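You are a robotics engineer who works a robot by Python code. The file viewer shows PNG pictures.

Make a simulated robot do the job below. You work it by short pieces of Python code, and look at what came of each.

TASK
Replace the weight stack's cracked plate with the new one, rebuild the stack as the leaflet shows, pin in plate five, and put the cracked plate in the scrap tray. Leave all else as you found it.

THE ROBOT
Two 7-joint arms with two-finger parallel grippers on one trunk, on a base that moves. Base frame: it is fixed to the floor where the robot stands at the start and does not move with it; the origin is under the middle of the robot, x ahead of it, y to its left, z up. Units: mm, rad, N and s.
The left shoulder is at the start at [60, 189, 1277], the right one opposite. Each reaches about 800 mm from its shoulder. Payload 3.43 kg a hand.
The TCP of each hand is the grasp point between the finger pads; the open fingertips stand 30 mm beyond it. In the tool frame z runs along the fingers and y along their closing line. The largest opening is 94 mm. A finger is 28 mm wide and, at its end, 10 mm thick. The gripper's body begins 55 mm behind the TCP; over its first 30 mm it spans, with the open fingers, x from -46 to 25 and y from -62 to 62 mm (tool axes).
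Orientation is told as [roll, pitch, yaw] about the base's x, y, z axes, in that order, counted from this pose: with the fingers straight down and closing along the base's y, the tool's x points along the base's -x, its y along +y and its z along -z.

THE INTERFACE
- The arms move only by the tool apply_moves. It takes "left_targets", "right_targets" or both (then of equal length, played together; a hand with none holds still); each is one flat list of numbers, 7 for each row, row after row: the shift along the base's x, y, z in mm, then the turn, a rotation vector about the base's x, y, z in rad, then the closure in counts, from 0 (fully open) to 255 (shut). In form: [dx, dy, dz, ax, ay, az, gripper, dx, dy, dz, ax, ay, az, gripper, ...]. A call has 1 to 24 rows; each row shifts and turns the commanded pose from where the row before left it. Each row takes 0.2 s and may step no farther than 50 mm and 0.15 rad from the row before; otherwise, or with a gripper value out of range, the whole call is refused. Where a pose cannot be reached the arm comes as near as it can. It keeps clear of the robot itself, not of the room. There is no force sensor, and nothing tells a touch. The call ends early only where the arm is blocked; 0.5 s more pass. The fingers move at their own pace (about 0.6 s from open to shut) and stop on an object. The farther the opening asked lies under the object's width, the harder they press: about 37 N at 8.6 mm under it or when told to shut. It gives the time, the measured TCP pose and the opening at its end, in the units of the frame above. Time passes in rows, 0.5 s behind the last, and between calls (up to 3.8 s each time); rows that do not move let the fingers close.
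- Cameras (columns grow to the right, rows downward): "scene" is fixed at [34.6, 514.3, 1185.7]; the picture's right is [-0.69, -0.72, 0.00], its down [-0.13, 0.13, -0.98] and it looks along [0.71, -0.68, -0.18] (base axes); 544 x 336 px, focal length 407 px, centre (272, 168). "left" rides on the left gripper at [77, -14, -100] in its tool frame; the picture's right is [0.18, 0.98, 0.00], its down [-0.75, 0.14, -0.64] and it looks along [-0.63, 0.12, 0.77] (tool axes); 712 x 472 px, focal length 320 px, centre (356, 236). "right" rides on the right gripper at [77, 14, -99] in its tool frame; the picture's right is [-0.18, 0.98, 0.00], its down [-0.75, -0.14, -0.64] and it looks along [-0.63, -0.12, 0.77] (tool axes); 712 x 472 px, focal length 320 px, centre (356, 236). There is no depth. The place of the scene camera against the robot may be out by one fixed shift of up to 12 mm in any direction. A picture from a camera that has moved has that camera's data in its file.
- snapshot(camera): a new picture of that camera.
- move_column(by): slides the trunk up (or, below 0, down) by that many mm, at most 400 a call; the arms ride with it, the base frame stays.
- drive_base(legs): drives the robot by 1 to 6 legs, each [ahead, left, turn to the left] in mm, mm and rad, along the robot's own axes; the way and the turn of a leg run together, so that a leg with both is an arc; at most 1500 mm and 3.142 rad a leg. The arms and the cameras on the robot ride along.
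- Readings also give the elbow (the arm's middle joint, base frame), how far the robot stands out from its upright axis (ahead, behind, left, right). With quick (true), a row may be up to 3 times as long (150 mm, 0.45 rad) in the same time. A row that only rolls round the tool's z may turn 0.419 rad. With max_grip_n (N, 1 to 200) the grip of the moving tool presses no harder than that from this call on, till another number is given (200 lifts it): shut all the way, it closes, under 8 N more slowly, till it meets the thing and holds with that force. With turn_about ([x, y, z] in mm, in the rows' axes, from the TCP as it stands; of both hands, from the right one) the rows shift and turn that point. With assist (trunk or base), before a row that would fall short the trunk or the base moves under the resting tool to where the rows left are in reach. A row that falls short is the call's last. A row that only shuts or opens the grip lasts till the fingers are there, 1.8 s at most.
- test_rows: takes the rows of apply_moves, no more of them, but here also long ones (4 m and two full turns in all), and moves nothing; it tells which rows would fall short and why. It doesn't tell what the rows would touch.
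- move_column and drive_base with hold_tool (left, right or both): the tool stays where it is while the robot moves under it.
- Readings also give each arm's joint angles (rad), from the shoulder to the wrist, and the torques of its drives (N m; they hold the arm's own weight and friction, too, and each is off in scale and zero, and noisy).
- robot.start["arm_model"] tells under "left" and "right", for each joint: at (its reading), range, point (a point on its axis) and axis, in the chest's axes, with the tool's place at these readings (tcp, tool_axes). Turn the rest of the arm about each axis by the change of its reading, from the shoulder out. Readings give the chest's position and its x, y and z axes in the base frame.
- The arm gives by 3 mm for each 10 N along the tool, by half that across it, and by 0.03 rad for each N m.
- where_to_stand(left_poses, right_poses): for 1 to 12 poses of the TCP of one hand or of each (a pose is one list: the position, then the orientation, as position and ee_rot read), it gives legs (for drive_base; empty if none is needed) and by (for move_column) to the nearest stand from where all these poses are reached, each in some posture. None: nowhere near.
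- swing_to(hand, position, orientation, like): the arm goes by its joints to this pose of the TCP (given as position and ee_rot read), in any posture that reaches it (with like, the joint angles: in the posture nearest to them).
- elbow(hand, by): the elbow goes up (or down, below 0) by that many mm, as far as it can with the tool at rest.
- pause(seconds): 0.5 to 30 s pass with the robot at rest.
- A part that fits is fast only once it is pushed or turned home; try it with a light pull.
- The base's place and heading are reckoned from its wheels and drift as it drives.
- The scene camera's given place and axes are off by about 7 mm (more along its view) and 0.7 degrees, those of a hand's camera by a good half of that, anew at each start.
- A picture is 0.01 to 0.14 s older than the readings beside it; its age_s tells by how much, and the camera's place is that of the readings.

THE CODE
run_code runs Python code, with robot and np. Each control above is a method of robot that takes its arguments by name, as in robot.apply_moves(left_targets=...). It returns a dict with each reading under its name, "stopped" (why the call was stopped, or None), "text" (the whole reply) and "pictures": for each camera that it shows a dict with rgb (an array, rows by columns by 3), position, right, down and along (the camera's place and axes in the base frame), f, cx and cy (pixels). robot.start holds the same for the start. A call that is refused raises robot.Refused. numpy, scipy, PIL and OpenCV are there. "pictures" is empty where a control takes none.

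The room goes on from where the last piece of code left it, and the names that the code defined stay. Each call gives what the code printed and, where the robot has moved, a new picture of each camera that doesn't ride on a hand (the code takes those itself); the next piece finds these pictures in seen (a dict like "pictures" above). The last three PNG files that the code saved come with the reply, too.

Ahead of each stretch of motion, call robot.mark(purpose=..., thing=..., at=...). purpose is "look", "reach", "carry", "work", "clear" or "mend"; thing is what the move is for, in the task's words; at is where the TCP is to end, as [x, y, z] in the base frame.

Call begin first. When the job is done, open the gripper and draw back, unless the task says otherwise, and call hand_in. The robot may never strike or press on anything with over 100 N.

Request:
begin()

```text
The code runs in /workdir/runs/start0.
clock: 0.0
left_position: [339.1, 91.7, 1251.9]
left_ee_rot: [-0.001, -0.001, -0.002]
left_grip_width: 94.0
left_joint angles: [-0.337, 0.052, 0.03, 2.129, 0.0, 0.93, 0.337]
left_joint torques: [-0.3, -3.99, -4.96, -6.33, 0.03, 0.0, -0.05]
left_elbow: [113.1, 169.1, 1592.5]
right_position: [317.5, -145.8, 1241.4]
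right_ee_rot: [0.0, 0.0, 0.001]
right_grip_width: 94.2
right_joint angles: [-0.168, -0.066, 0.11, 2.222, 0.0, 0.876, 0.168]
right_joint torques: [-0.31, -5.73, -4.42, -4.29, 0.0, 0.06, -0.01]
right_elbow: [92.4, -182.2, 1593.6]
trunk travel left (down, up): [-849.0, 141.0]
robot x, y, heading: [1.0, 0.3, 0.002]
stands out: [388.0, 230.0, 272.0, 265.0]
chest position: [0.5, 0.5, 1277.5]
chest axes: [[1.0, 0.0, -0.0007], [0.0, 1.0, 0.0001], [0.0007, -0.0001, 1.0]]
at 0 s; pictures: scene
```

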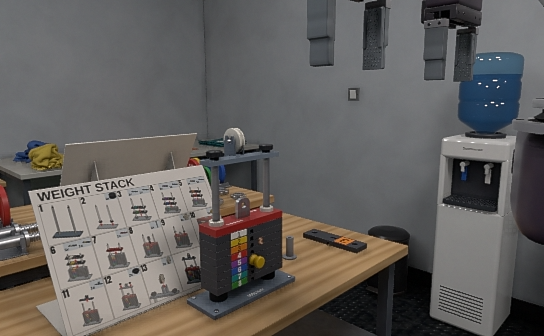

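```python
from PIL import Image
import json
print(robot.start.keys())
print(robot.start['arm_model'])
def save(p,name,s=1):
    im=Image.fromarray(p['rgb'])
    if s!=1: im=im.resize((int(im.width*s),int(im.height*s)),Image.LANCZOS)
    im.save(name)
P={}
for c in ['scene','left','right']:
    r=robot.snapshot(camera=c)
    p=r['pictures'][c]; P[c]=p
    print(c,{k:v for k,v in p.items() if k!='rgb'})
    save(p,c+'.png',3 if c=='scene' else 2)
```

```text
dict_keys(['stopped', 'text', 'clock', 'left_position', 'left_ee_rot', 'left_grip_width', 'left_joint angles', 'left_joint torques', 'left_elbow', 'right_position', 'right_ee_rot', 'right_grip_width', 'right_joint angles', 'right_joint torques', 'right_elbow', 'trunk travel left (down, up)', 'robot x, y, heading', 'stands out', 'chest position', 'chest axes', 'pictures', 'arm_model'])
{'left': {'at': [-0.33632, 0.05219, 0.02985, 2.12913, 0.0, 0.93061, 0.33632], 'range': [[-2.25147, 2.25147], [-0.31416, 2.70526], [-0.45379, 1.65806], [0.03491, 2.56563], [-2.86234, 2.86234], [-2.00713, 0.95993], [-3.00197, 3.00197]], 'point': [[59.2, 189.0, -99.6], [59.2, 189.0, 0.4], [66.9, 186.3, 159.0], [111.7, 170.6, 314.4], [196.8, 140.9, 290.5], [336.1, 92.2, 180.8], [336.1, 92.2, 110.8]], 'axis': [[-0.0007, 0.0001, 1.0], [0.33, 0.944, 0.0001], [0.33, 0.944, 0.0001], [0.33, 0.944, 0.0001], [-0.7574, 0.2647, 0.5969], [0.3301, 0.944, 0.0001], [-0.0006, 0.0001, 1.0]], 'slides': [False, False, False, False, False, False, False], 'tcp': [336.2, 92.1, -24.2], 'tool_axes': [[-1.0, 0.0, -0.0006], [0.0, 1.0, -0.0001], [0.0006, -0.0001, -1.0]]}, 'right': {'at': [-0.16773, -0.06632, 0.11048, 2.22111, 0.0, 0.87633, 0.16773], 'range': [[-2.25147, 2.25147], [-0.31416, 2.70526], [-0.45379, 1.65806], [0.03491, 2.56563], [-2.86234, 2.86234], [-2.00713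, 0.95993], [-3.00197, 3.00197]], 'point': [[59.2, -188.7, -99.5], [59.2, -188.7, 0.5], [48.7, -190.4, 158.9], [89.7, -183.4, 316.0], [177.1, -168.6, 287.3], [316.5, -145.0, 169.7], [316.6, -145.1, 99.7]], 'axis': [[0.0007, -0.0001, -1.0], [-0.1669, 0.986, -0.0002], [-0.1669, 0.986, -0.0002], [-0.1669, 0.986, -0.0002], [0.758, 0.1282, -0.6395], [-0.167, 0.986, -0.0003], [0.0007, -0.0002, -1.0]], 'slides': [False, False, False, False, False, False, False], 'tcp': [316.7, -145.1, -35.3], 'tool_axes': [[-1.0, -0.0001, -0.0007], [-0.0001, 1.0, -0.0002], [0.0007, -0.0002, -1.0]]}}
scene {'position': array([  34.6,  514.3, 1185.7]), 'right': array([-0.6925, -0.7214,  0.    ]), 'down': array([-0.1306,  0.1253, -0.9835]), 'along': array([ 0.7095, -0.6811, -0.181 ]), 'f': 407.3, 'cx': 272.0, 'cy': 168.0, 'age_s': 0.05}
left {'position': array([ 261.6,   76.5, 1351.8]), 'right': array([-1.843e-01,  9.829e-01,  8.000e-04]), 'down': array([0.7545, 0.1409, 0.641 ]), 'along': array([ 0.6299,  0.1187, -0.7675]), 'f': 319.7, 'cx': 356.0, 'cy': 236.0, 'age_s': 0.029}
right {'position': array([ 240.9, -130.9, 1340.4]), 'right': array([1.827e-01, 9.831e-01, 9.000e-04]), 'down': array([ 0.753 , -0.1404,  0.6429]), 'along': array([ 0.6322, -0.1169, -0.766 ]), 'f': 319.7, 'cx': 356.0, 'cy': 236.0, 'age_s': 0.031}
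at 0 s; pictures: scene.png, left.png, right.png
```

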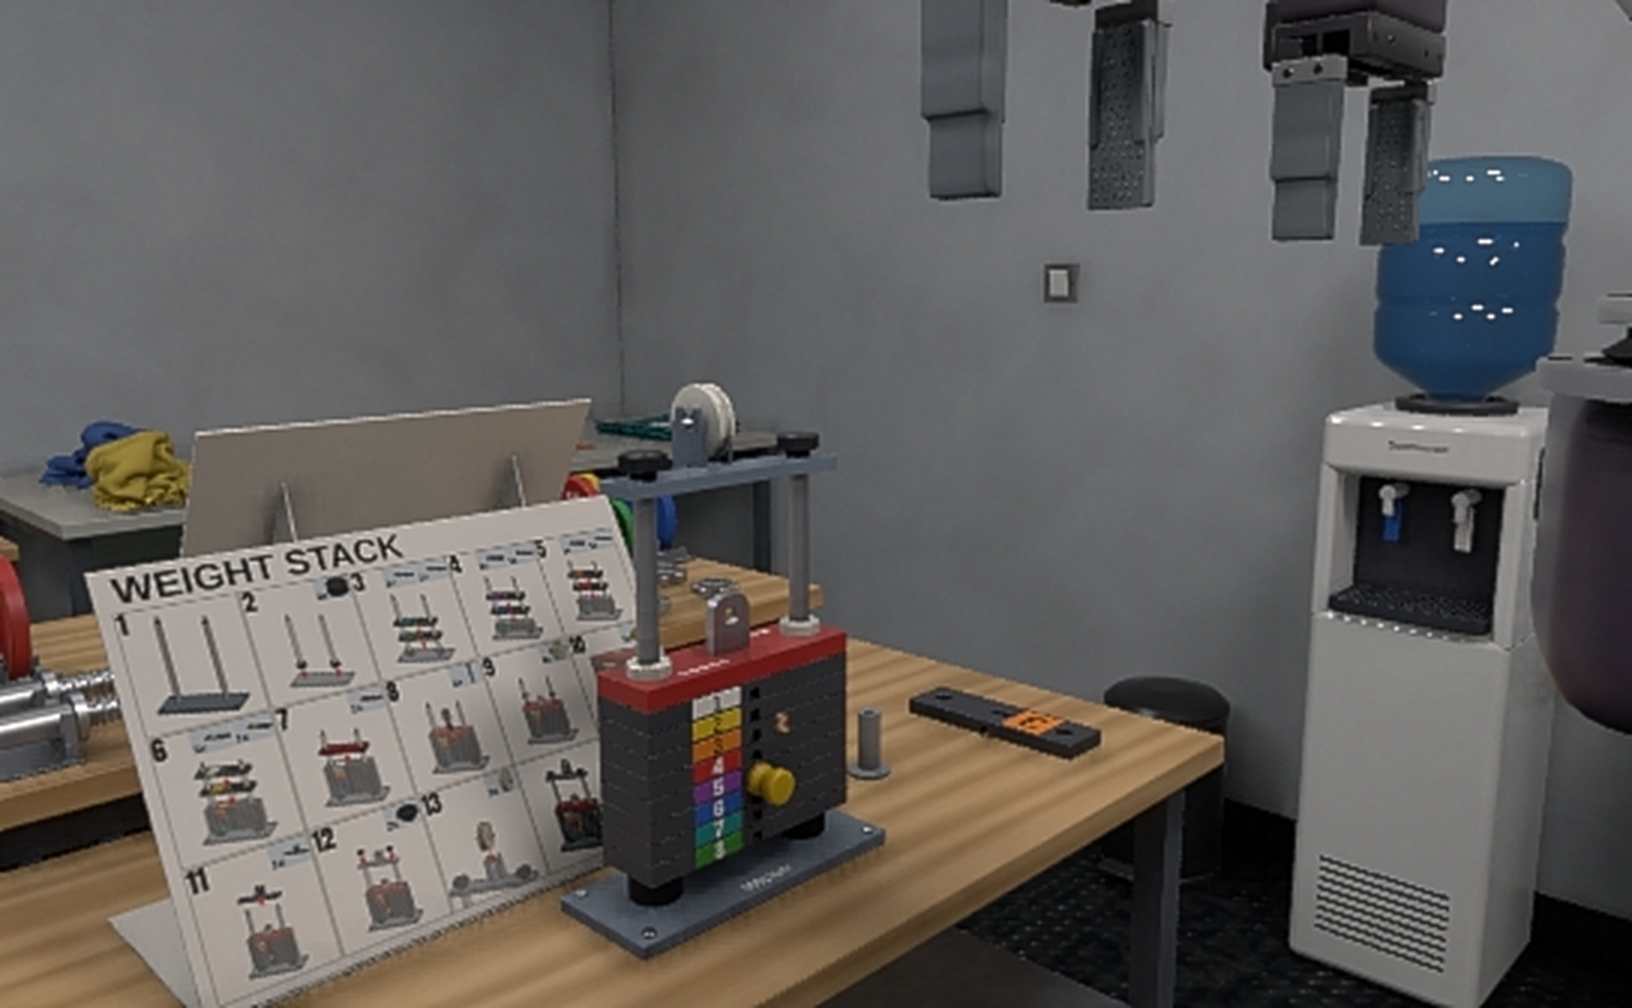

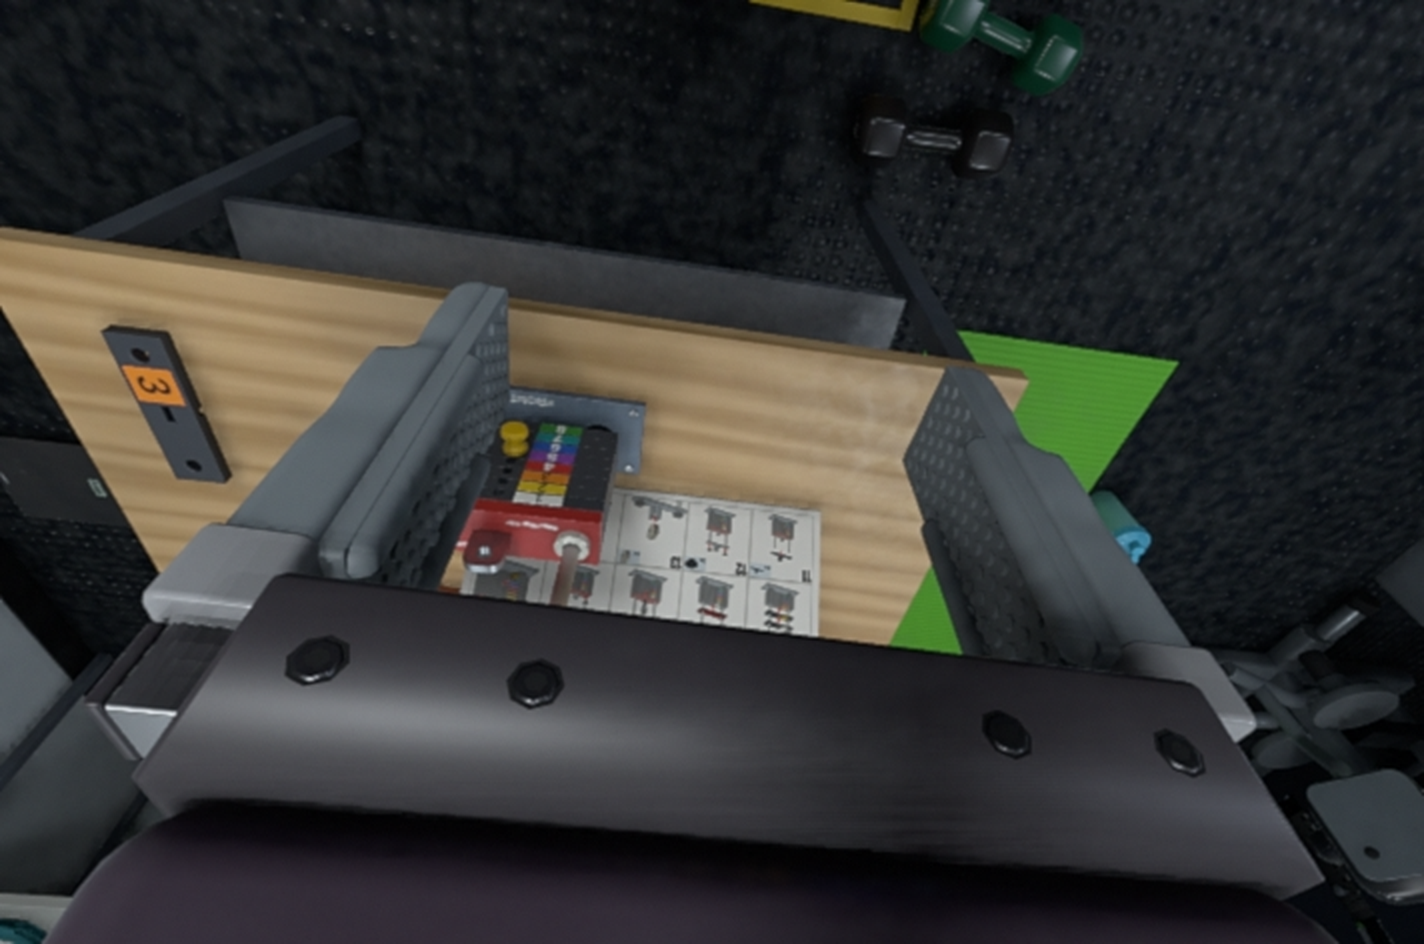

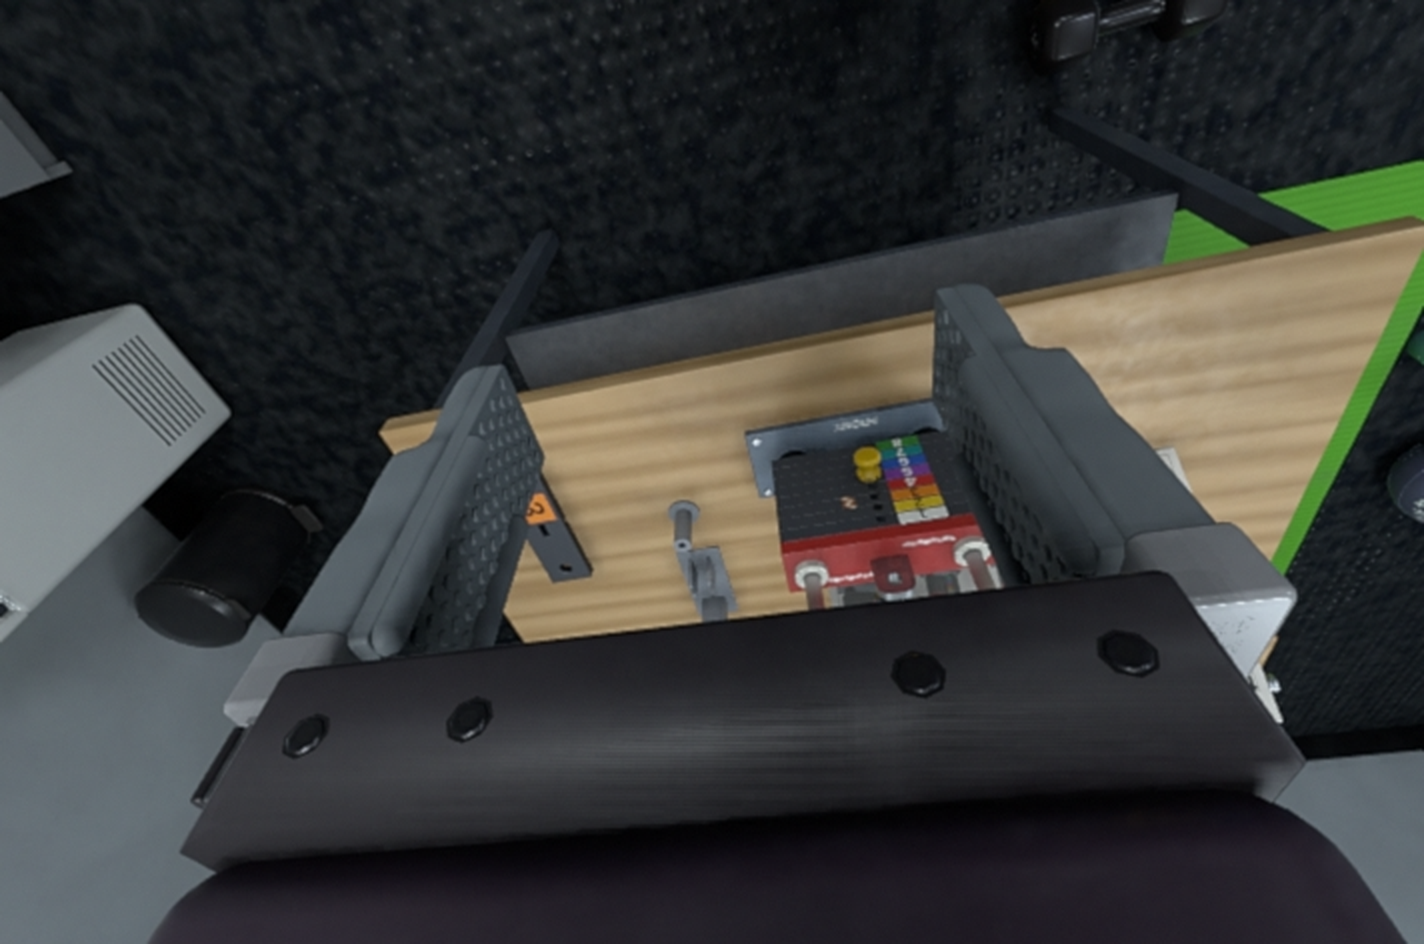

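```python
def crop(p,box,name,s=4,rot=False):
    im=Image.fromarray(p['rgb'] if isinstance(p,dict) else p).crop(box)
    im=im.resize((int(im.width*s),int(im.height*s)),Image.BICUBIC)
    if rot: im=im.rotate(180)
    im.save(name)
crop(P['scene'],(20,150,220,336),'a.png',7)
crop(P['scene'],(180,115,380,325),'b.png',6)
crop(P['right'],(230,170,530,330),'c.png',5,True)
```

```text
at 0 s; pictures: a.png, b.png, c.png
```

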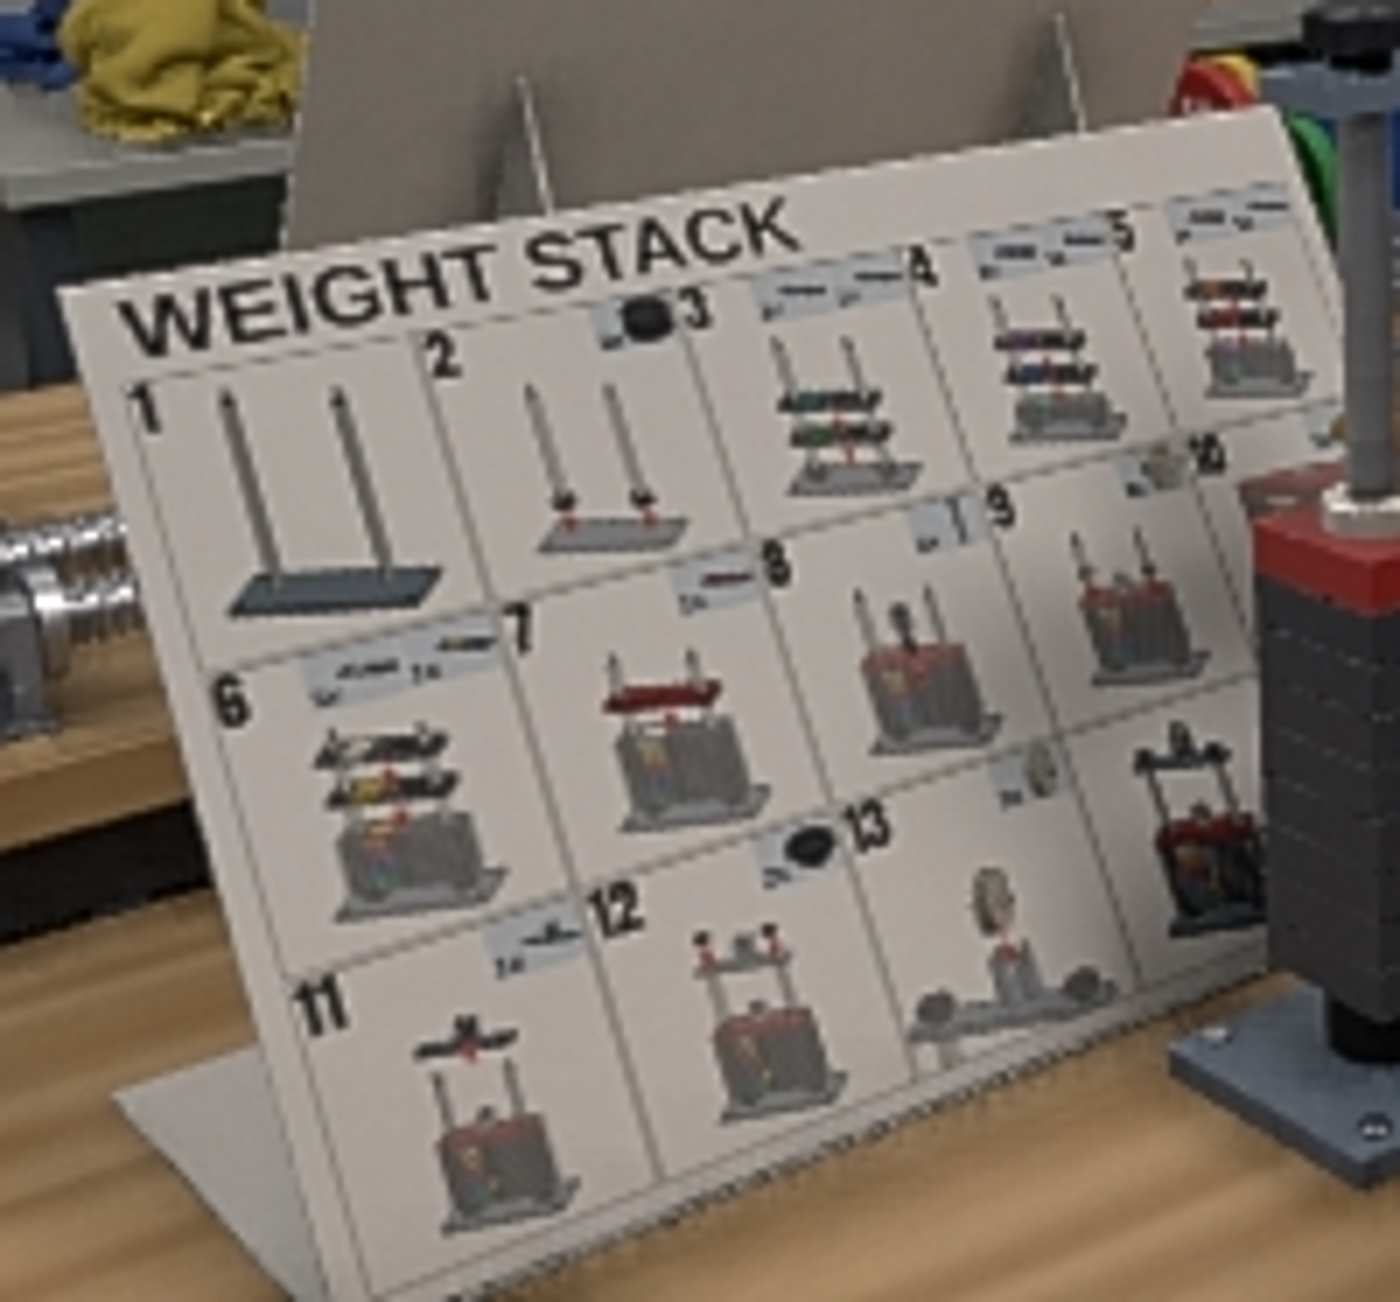

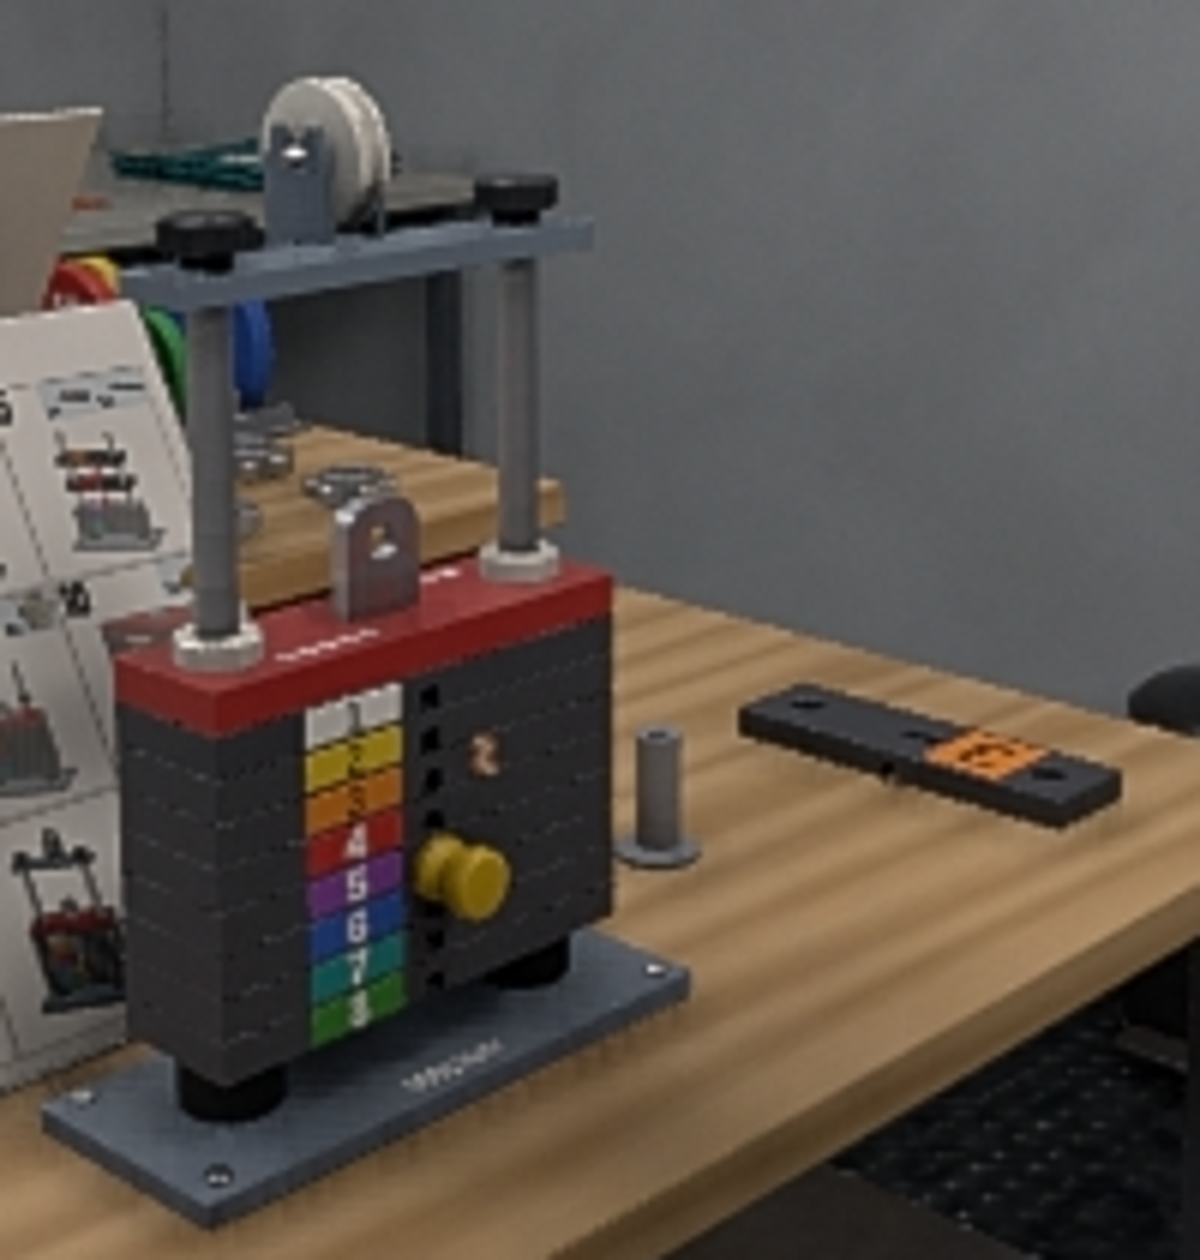

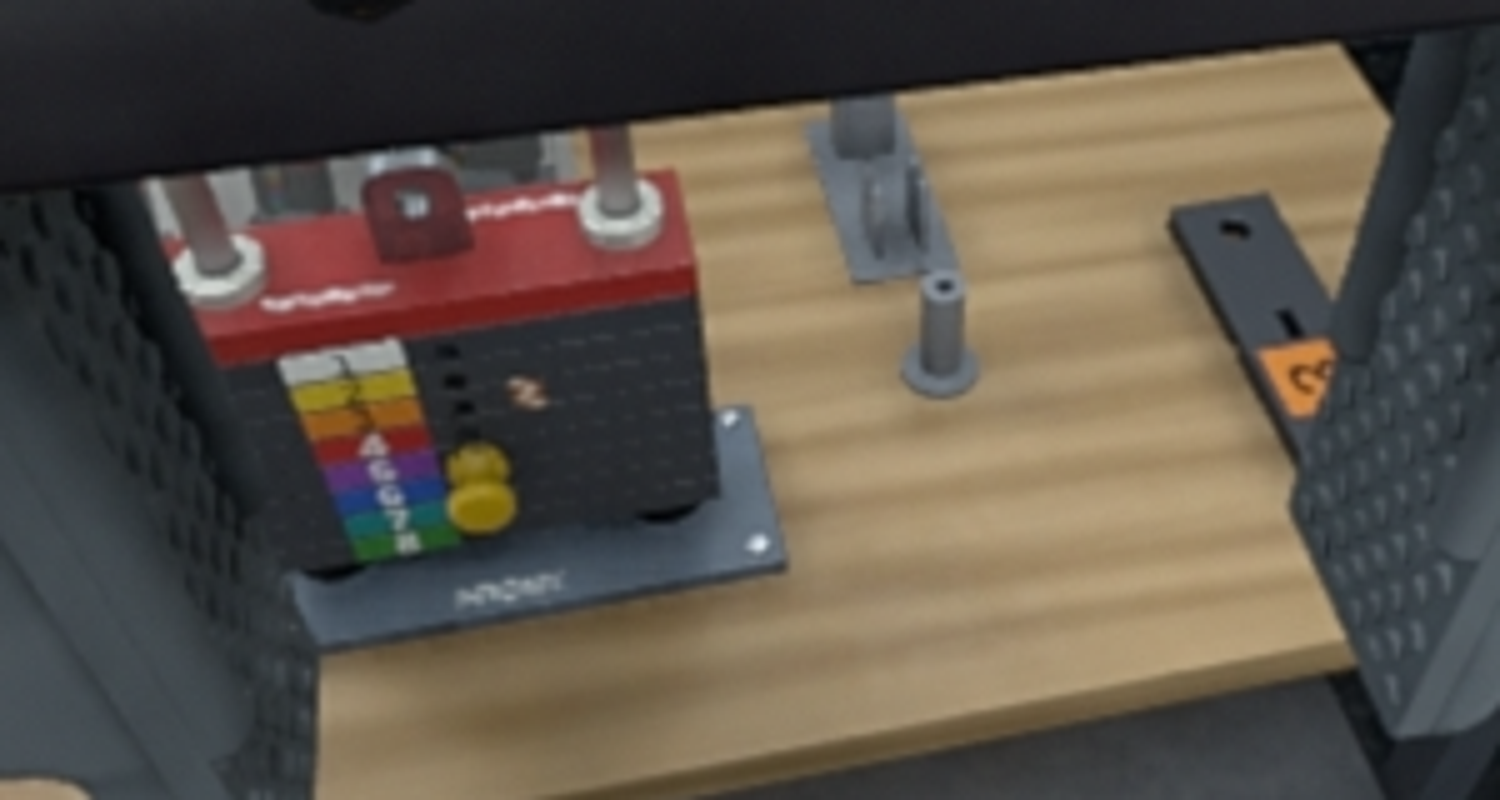

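```python
from scipy.spatial.transform import Rotation as Rot
np.set_printoptions(precision=1,suppress=True,linewidth=160)
def ray(p,u,v):
    d=np.array(p['along'])+np.array(p['right'])*(u-p['cx'])/p['f']+np.array(p['down'])*(v-p['cy'])/p['f']
    return np.array(p['position'],float),d/np.linalg.norm(d)
def tri(*obs):
    A=np.zeros((3,3));b=np.zeros(3);R=[]
    for p,u,v in obs:
        o,d=ray(p,u,v);M=np.eye(3)-np.outer(d,d);A+=M;b+=M@o;R.append((o,M))
    x=np.linalg.solve(A,b)
    return x,np.array([np.linalg.norm(M@(x-o)) for o,M in R])
def onz(p,u,v,z):
    o,d=ray(p,u,v);return o+d*(z-o[2])/d[2]
def proj(p,X):
    X=np.array(X,float)-p['position']
    z=X@p['along'];return np.stack([p['cx']+p['f']*(X@p['right'])/z,p['cy']+p['f']*(X@p['down'])/z],-1)
S,L,R_=P['scene'],P['left'],P['right']
def b2s(x,y): return (S,180+x/6,115+y/6)
def c2r(x,y): return (R_,530-x/5,330-y/5)
def l2(x,y): return (L,x/2,y/2)
print('base FR screw',tri(b2s(655,969),c2r(758,543)))
print('base FL screw',tri(b2s(218,1175),l2(634,413)))
print('base BL screw',tri(b2s(84,1097),l2(628,468)))
print('pin end',tri(b2s(483,884),c2r(482,507),l2(514,432)))
print('pin holder top',tri(b2s(659,735),c2r(943,286)))
print('red FR top',tri(b2s(611,576),c2r(694,264)))
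print('red FL top',tri(b2s(220,692),l2(602,513)))
print('bush L',tri(b2s(218,634),c2r(217,262),l2(572,547)))
print('bush R',tri(b2s(520,550),c2r(619,207)))
print('new far hole',tri(b2s(807,704),c2r(1235,229),l2(194,465)))
print('new near hole',tri(b2s(1047,774),l2(140,355)))
print('table corner',tri((S,1222/3,738/3),(R_,381/2,430/2)))
crop(P['left'],(30,140,430,330),'c.png',4,True)
crop(P['scene'],(170,190,260,250),'a.png',12)
```

```text
base FR screw (array([ 689.1, -164.5,  744.8]), array([7.7, 7.7]))
base FL screw (array([682. ,  62.2, 744.1]), array([7.6, 7.6]))
base BL screw (array([764.7,  63.3, 742.7]), array([8.4, 8.4]))
pin end (array([672.7, -51.4, 823.1]), array([10.7,  4.8,  6.2]))
pin holder top (array([ 792.1, -273.5,  792.1]), array([8.7, 8.7]))
red FR top (array([ 699.5, -149.9,  913.4]), array([7., 7.]))
red FL top (array([685.3,  49.7, 913.6]), array([3.8, 3.8]))
bush L (array([722.8,  26.7, 925.5]), array([9.6, 5.7, 4. ]))
bush R (array([ 725.2, -124.4,  924.2]), array([7.2, 7.2]))
new far hole (array([ 856.4, -452.8,  747.6]), array([11.1,  6.2,  4.9]))
new near hole (array([ 709.1, -469.3,  739.5]), array([6.6, 6.6]))
table corner (array([ 604.4, -598.3,  728.3]), array([5.6, 5.6]))
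at 0 s; pictures: c.png, a.png
```

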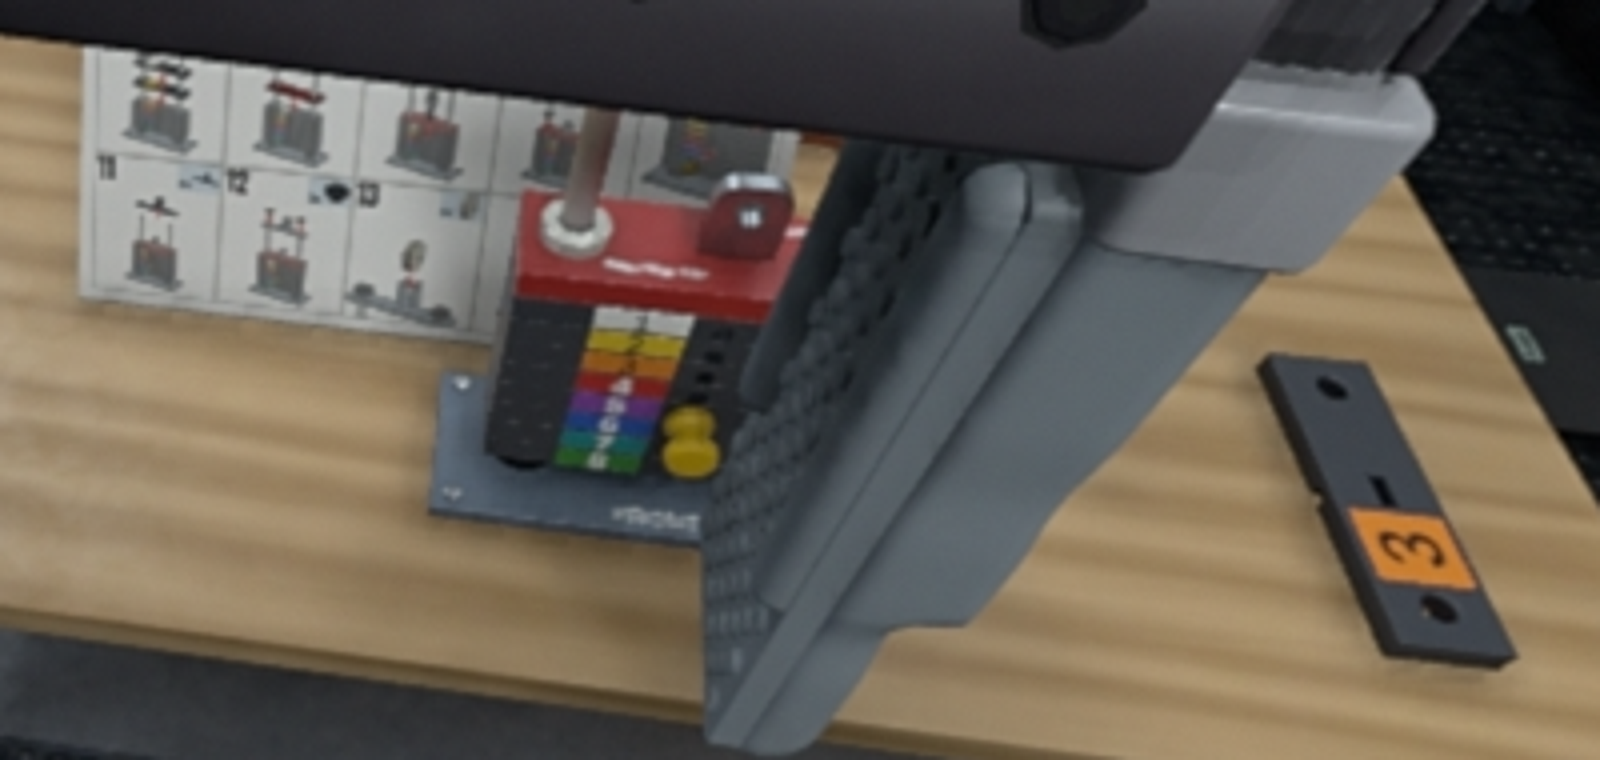

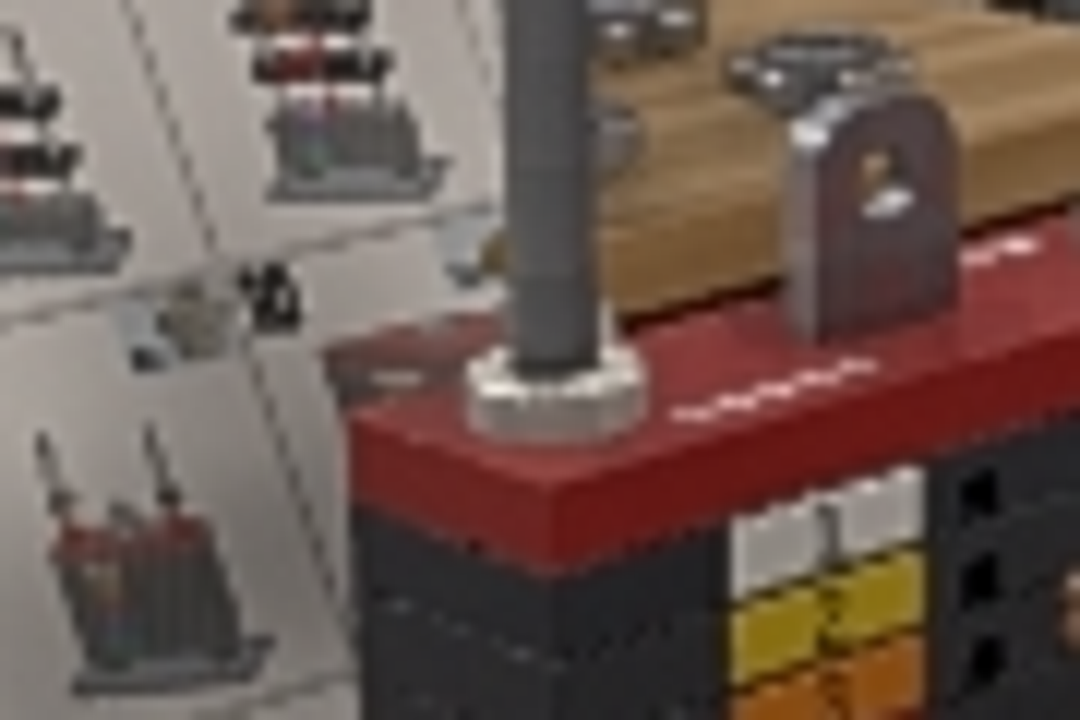

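```python
for n,(p,u,v) in {'black db a':l2(860,130),'black db b':l2(1010,140),'green db':l2(925,20),'yellow a':l2(750,2),'yellow b':l2(915,28),'leg R':l2(355,122),'leg L':l2(865,200),'legR r':(R_,550/2,232/2),'legL r':(R_,1050/2,115/2)}.items():
    print(n,onz(p,u,v,20 if 'db' in n else 0))
for n,(p,u,v) in {'edge1':l2(0,238),'edge2':l2(1025,380),'edge3':(R_,385/2,428/2),'edge4':(R_,1420/2,228/2)}.items():
    print(n,onz(p,u,v,735))
print(tri(l2(225,199),(R_,505/2,335/2)),tri(l2(905,297),(R_,1177/2,195/2)))
r=robot.where_to_stand(right_poses=[[725,-50,1150,0,0,0],[725,-50,860,0,0,0],[780,-460,750,0,0,0],[880,-280,1000,0,0,0]],left_poses=[[725,25,1100,0,0,0],[700,250,750,0,0,0]])
print(r['text'])
```

```text
black db a [481.9 401.4  20. ]
black db b [445.9 686.3  20. ]
green db [299.9 454.7  20. ]
yellow a [331.8 156.8   0. ]
yellow b [314.5 447.7   0. ]
leg R [ 648.  -536.3    0. ]
leg L [605.8 458.6   0. ]
legR r [ 644.4 -547.7    0. ]
legL r [608.5 442.7   0. ]
edge1 [ 605.4 -555.3  735. ]
edge2 [571.  492.5 735. ]
edge3 [ 604.5 -586.4  735. ]
edge4 [568.8 483.4 735. ]
(array([ 667.9, -550.4,  404.9]), array([0.9, 0.9])) (array([624.8, 447.3, 424.3]), array([1.2, 1.2]))
legs: [[450.0, 0.0, 0.0]]
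by: -100.0
at 0 s; pictures: scene
```

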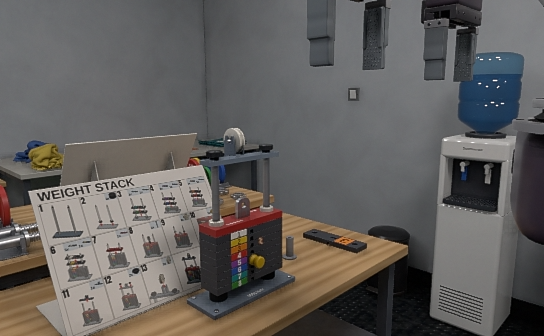

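```python
def gam(a,g=0.6): return (255*(a/255.)**g).astype(np.uint8)
crop(gam(L['rgb']),(300,0,600,110),'a.png',5)
crop(gam(R_['rgb']),(400,0,712,110),'b.png',5)
print(proj(R_,[331,156,0]),proj(R_,[400,0,0]),proj(L,[400,0,0]))
```

```text
[446.5 -17.9] [401.   17.4] [326.8  14.5]
at 0 s; pictures: a.png, b.png
```

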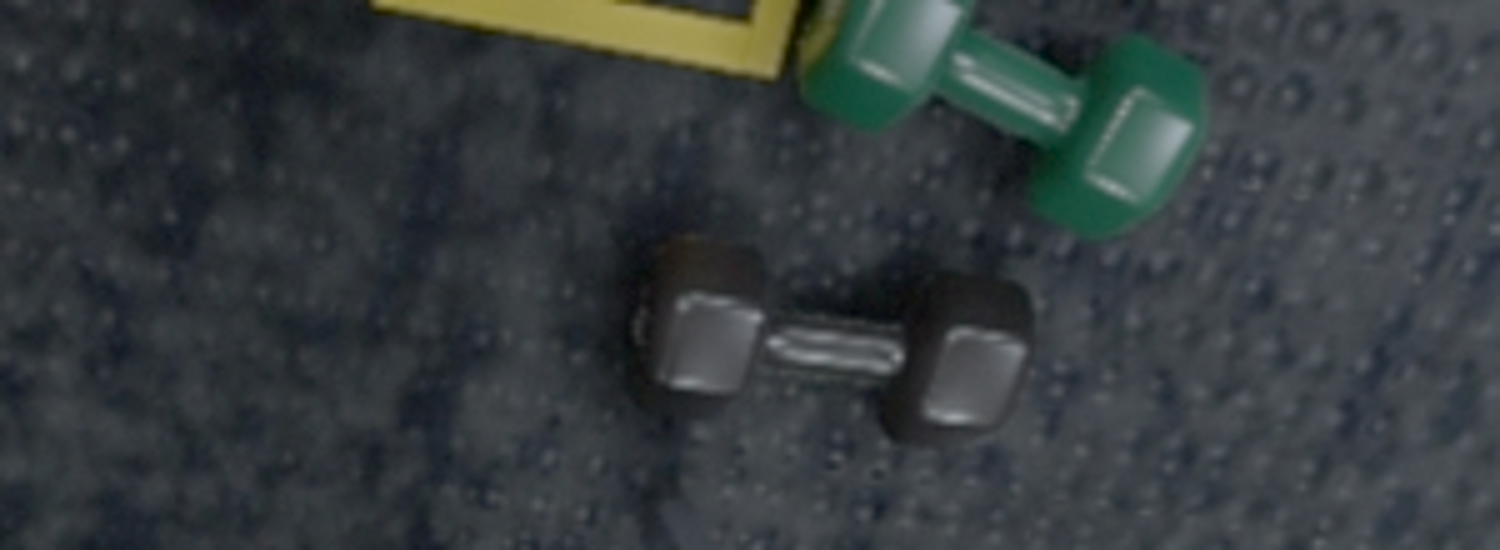

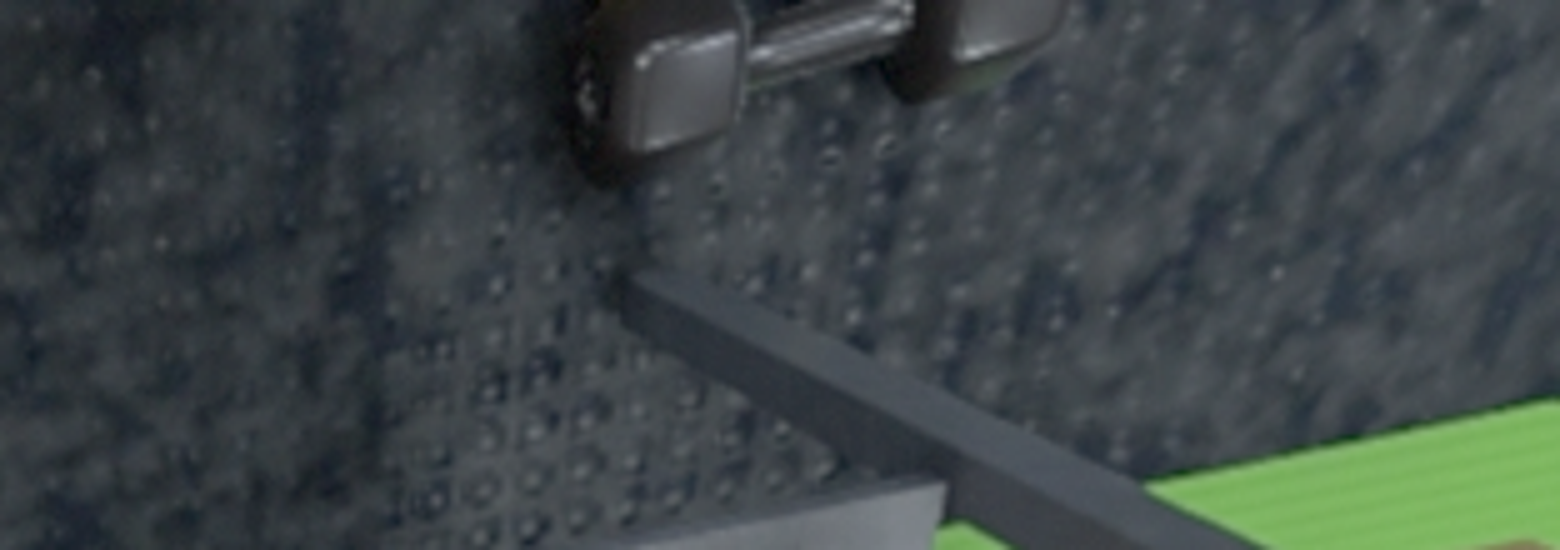

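```python
from scipy.optimize import least_squares
AM=robot.start['arm_model']
R0=np.diag([-1.,1,-1])
def rpy2R(e): return Rot.from_euler('xyz',e).as_matrix()@R0
def R2rpy(R): return Rot.from_matrix(R@R0.T).as_euler('xyz')
def fk(h,q,full=False):
    m=AM[h];R=np.eye(3);t=np.zeros(3);pts=[]
    for i in range(7):
        a=np.array(m['axis'][i]);a=a/np.linalg.norm(a);p=np.array(m['point'][i])
        pts.append(R@p+t)
        Ri=Rot.from_rotvec(a*(q[i]-m['at'][i])).as_matrix()
        t=R@(p-Ri@p)+t;R=R@Ri
    P_=R@np.array(m['tcp'])+t;Rt=R@np.array(m['tool_axes']).T
    return (P_,Rt,np.array(pts)) if full else (P_,Rt)
def ik(h,p,R,chest,q0=None,n=6,head=0.):
    m=AM[h];lo,hi=np.array(m['range']).T;lo=lo+.02;hi=hi-.02
    Rc=Rot.from_euler('z',head).as_matrix()
    pl=Rc.T@(np.array(p,float)-chest);Rl=Rc.T@R
    def f(q):
        P_,Rt=fk(h,q);return np.r_[P_-pl,200*Rot.from_matrix(Rt@Rl.T).as_rotvec(),0.3*(q-qs)]
    best=None;rng=np.random.default_rng(0)
    for k in range(n):
        qs=np.clip(np.array(q0 if q0 is not None else m['at']) if k==0 else np.array([rng.uniform(-1,1),.6,.3,1.3,rng.uniform(-2,2),-.8,rng.uniform(-2,2)]),lo+1e-3,hi-1e-3)
        s=least_squares(f,qs,bounds=(lo,hi),max_nfev=60)
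        e=np.linalg.norm(s.fun[:6])
        if best is None or e<best[0]-.2: best=(e,s.x)
        if e<.5: break
    return best
def Rzx(z,x):
    z=np.array(z,float);z/=np.linalg.norm(z);x=np.array(x,float);x-=z*(x@z);x/=np.linalg.norm(x)
    return np.stack([x,np.cross(z,x),z],1)
def Rz(a): return Rot.from_euler('z',a).as_matrix()
def side(az,th):  # fingers point along azimuth az, th below horizontal, camera on top
    return Rz(az)@Rzx([np.cos(th),0,-np.sin(th)],[np.sin(th),0,np.cos(th)])
def under(az,th): # same, camera below / behind
    return Rz(az)@Rzx([np.cos(th),0,-np.sin(th)],[-np.sin(th),0,-np.cos(th)])
d=np.radians
import time
t0=time.time()
tests={'L side p3':('left',[725,15,875],side(d(-90),d(32))),'L side top':('left',[725,15,1110],side(d(-90),d(32))),
'R side p3':('right',[725,-115,875],side(d(90),d(32))),'R side top':('right',[725,-115,1110],side(d(90),d(32))),
'R vert top':('right',[725,-50,1180],under(0,d(90))),'L vert top':('left',[725,-50,1180],under(0,d(90))),
'R new':('right',[783,-461,767],under(0,d(90))),'L new':('left',[720,-468,760],side(0,d(32))),'R stemhold':('right',[950,-270,1120],under(0,d(70))),
'R pin':('right',[650,-50,830],side(0,d(20))),'L pin':('left',[650,-50,830],side(0,d(20)))}
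for ch in [(300,-50,1277),(330,-120,1277)]:
    print(ch)
    for n,(h,p,R) in tests.items():
        e,q=ik(h,p,R,np.array(ch,float),n=3);print('  ',n,round(e,1),np.round(q,2).tolist())
print(time.time()-t0)
```

```text
(300, -50, 1277)
   L side p3 0.0 [0.14, 1.26, 0.61, 1.12, -1.8, -1.04, -2.96]
   L side top 0.0 [0.14, 0.52, 0.58, 1.66, -1.92, -1.11, -2.71]
   R side p3 0.0 [0.14, 1.27, 0.6, 1.12, -1.8, -1.04, -2.96]
   R side top 0.0 [0.14, 0.52, 0.58, 1.66, -1.92, -1.11, -2.71]
   R vert top 0.0 [-0.48, 0.47, 0.09, 1.73, 0.0, 0.86, 0.48]
   L vert top 0.0 [-0.48, 0.49, 0.04, 1.76, 0.0, 0.85, 0.48]
   R new 0.0 [0.48, 1.77, -0.02, 0.82, -0.0, 0.56, -0.48]
   L new 128.7 [-1.2, 2.16, -0.22, 0.34, 1.73, -0.62, 2.17]
   R stemhold 0.0 [0.06, 0.95, -0.0, 1.22, 0.04, 0.63, -0.08]
   R pin 0.0 [-1.09, 1.55, 0.59, 1.35, 1.01, -1.4, -2.83]
   L pin 0.0 [-1.09, 1.55, 0.59, 1.35, 1.01, -1.4, -2.83]
(330, -120, 1277)
   L side p3 0.0 [0.34, 1.19, 0.76, 1.05, -1.99, -1.07, -2.98]
   L side top 0.0 [0.34, 0.49, 0.59, 1.71, -2.08, -1.16, -2.78]
   R side p3 0.0 [-0.06, 1.09, 0.96, 0.96, -1.6, -1.01, -2.98]
   R side top 0.0 [-0.06, 0.42, 0.66, 1.75, -1.7, -1.02, -2.78]
   R vert top 0.0 [-0.66, 0.51, 0.08, 1.68, 0.0, 0.88, 0.66]
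   L vert top 0.0 [-0.34, 0.32, 0.1, 1.97, 0.0, 0.75, 0.34]
   R new 0.0 [0.37, 1.57, 0.15, 1.13, -0.0, 0.29, -0.37]
   L new 77.1 [-1.24, 2.22, -0.22, 0.34, 1.75, -0.74, 2.21]
   R stemhold 0.0 [-0.08, 0.83, 0.05, 1.38, -0.05, 0.53, 0.12]
   R pin 0.0 [-1.31, 1.59, 0.44, 1.3, 1.25, -1.28, -2.95]
   L pin 0.0 [-1.05, 1.55, 0.76, 1.39, 0.96, -1.53, -2.66]
3.847121000289917
at 0 s; pictures: none, as the robot has not moved
```

```python
robot.mark(purpose="reach",thing="weight stack",at=[618,-196,1241])
st=robot.drive_base(legs=[[300,-50,0]])
print(st['text'])
LOG=[]
def snap(c,name=None,s=2,rot=True):
    r=robot.snapshot(camera=c);p=r['pictures'][c]
    p['hand']=c
    if c!='scene':
        p['tcp']=np.array(r[c+'_position']);p['rpy']=np.array(r[c+'_ee_rot']);p['w']=r[c+'_grip_width'];p['q']=np.array(r[c+'_joint angles'])
    p['id']=len(LOG);LOG.append(p)
    if name:
        im=Image.fromarray(p['rgb']);im=im.resize((int(im.width*s),int(im.height*s)),Image.BICUBIC)
        if rot and c!='scene': im=im.rotate(180)
        im.save(name)
    return p
L1=snap('left','a.png');R1=snap('right','b.png')
```

```text
clock: 2.6
left_position: [641.1, 43.8, 1251.8]
left_ee_rot: [0.0, 0.002, -0.001]
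left_grip_width: 94.0
left_joint angles: [-0.335, 0.052, 0.03, 2.128, 0.0, 0.932, 0.335]
left_joint torques: [-0.49, -4.25, -4.95, -6.24, 0.02, 0.04, -0.04]
left_elbow: [416.9, 121.1, 1591.4]
right_position: [620.7, -192.5, 1241.0]
right_ee_rot: [0.0, 0.004, -0.001]
right_grip_width: 94.2
right_joint angles: [-0.168, -0.065, 0.11, 2.22, 0.0, 0.878, 0.168]
right_joint torques: [-0.39, -6.13, -4.48, -4.15, -0.03, 0.09, -0.02]
right_elbow: [390.8, -233.3, 1595.0]
trunk travel left (down, up): [-849.0, 141.0]
robot x, y, heading: [298.8, -47.9, -0.002]
stands out: [390.0, 244.0, 272.0, 265.0]
chest position: [303.9, -47.7, 1278.0]
chest axes: [[1.0, -0.0014, -0.0017], [0.0014, 1.0, 0.0003], [0.0017, -0.0003, 1.0]]
Traceback (most recent call last):
  File "code7", line 17, in <module>
    L1=snap('left','a.png');R1=snap('right','b.png')
  File "code7", line 10, in snap
    p['tcp']=np.array(r[c+'_position']);p['rpy']=np.array(r[c+'_ee_rot']);p['w']=r[c+'_grip_width'];p['q']=np.array(r[c+'_joint angles'])
                      ~^^^^^^^^^^^^^^^
KeyError: 'left_position'
at 3 s; pictures: scene
```

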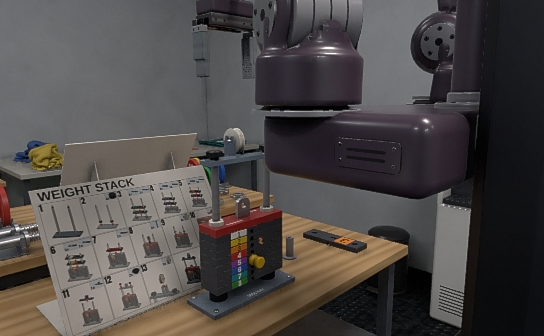

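```python
def snap(c,name=None,s=2,rot=True):
    r=robot.snapshot(camera=c);p=dict(r['pictures'][c])
    p['hand']=c
    if c!='scene':
        p['tcp']=np.array(st[c+'_position']);p['rpy']=np.array(st[c+'_ee_rot']);p['w']=st[c+'_grip_width'];p['q']=np.array(st[c+'_joint angles'])
    p['id']=len(LOG);LOG.append(p)
    if name:
        im=Image.fromarray(p['rgb']);im=im.resize((int(im.width*s),int(im.height*s)),Image.BICUBIC)
        if rot and c!='scene': im=im.rotate(180)
        im.save(name)
    return p
L1=snap('left','a.png');R1=snap('right','b.png')
r=robot.snapshot(camera='left');print(r['text'],r.keys())
for p in (L1,R1):
    Rt=rpy2R(p['rpy']);print(p['position'],Rt.T@(p['position']-p['tcp']),np.round(Rt.T@np.stack([p['right'],p['down'],p['along']],1),4).tolist())
```

```text
taken dict_keys(['stopped', 'text', 'taken', 'pictures'])
[ 563.8   29.  1352.2] [  77.5  -14.9 -100.2] [[0.1831, -0.755, -0.6296], [0.9831, 0.14, 0.1181], [-0.001, -0.6406, 0.7679]]
[ 542.8 -180.1 1340.2] [ 78.3  12.3 -98.9] [[-0.1838, -0.7535, -0.6312], [0.983, -0.1407, -0.1184], [0.0004, -0.6422, 0.7665]]
at 3 s; pictures: a.png, b.png
```

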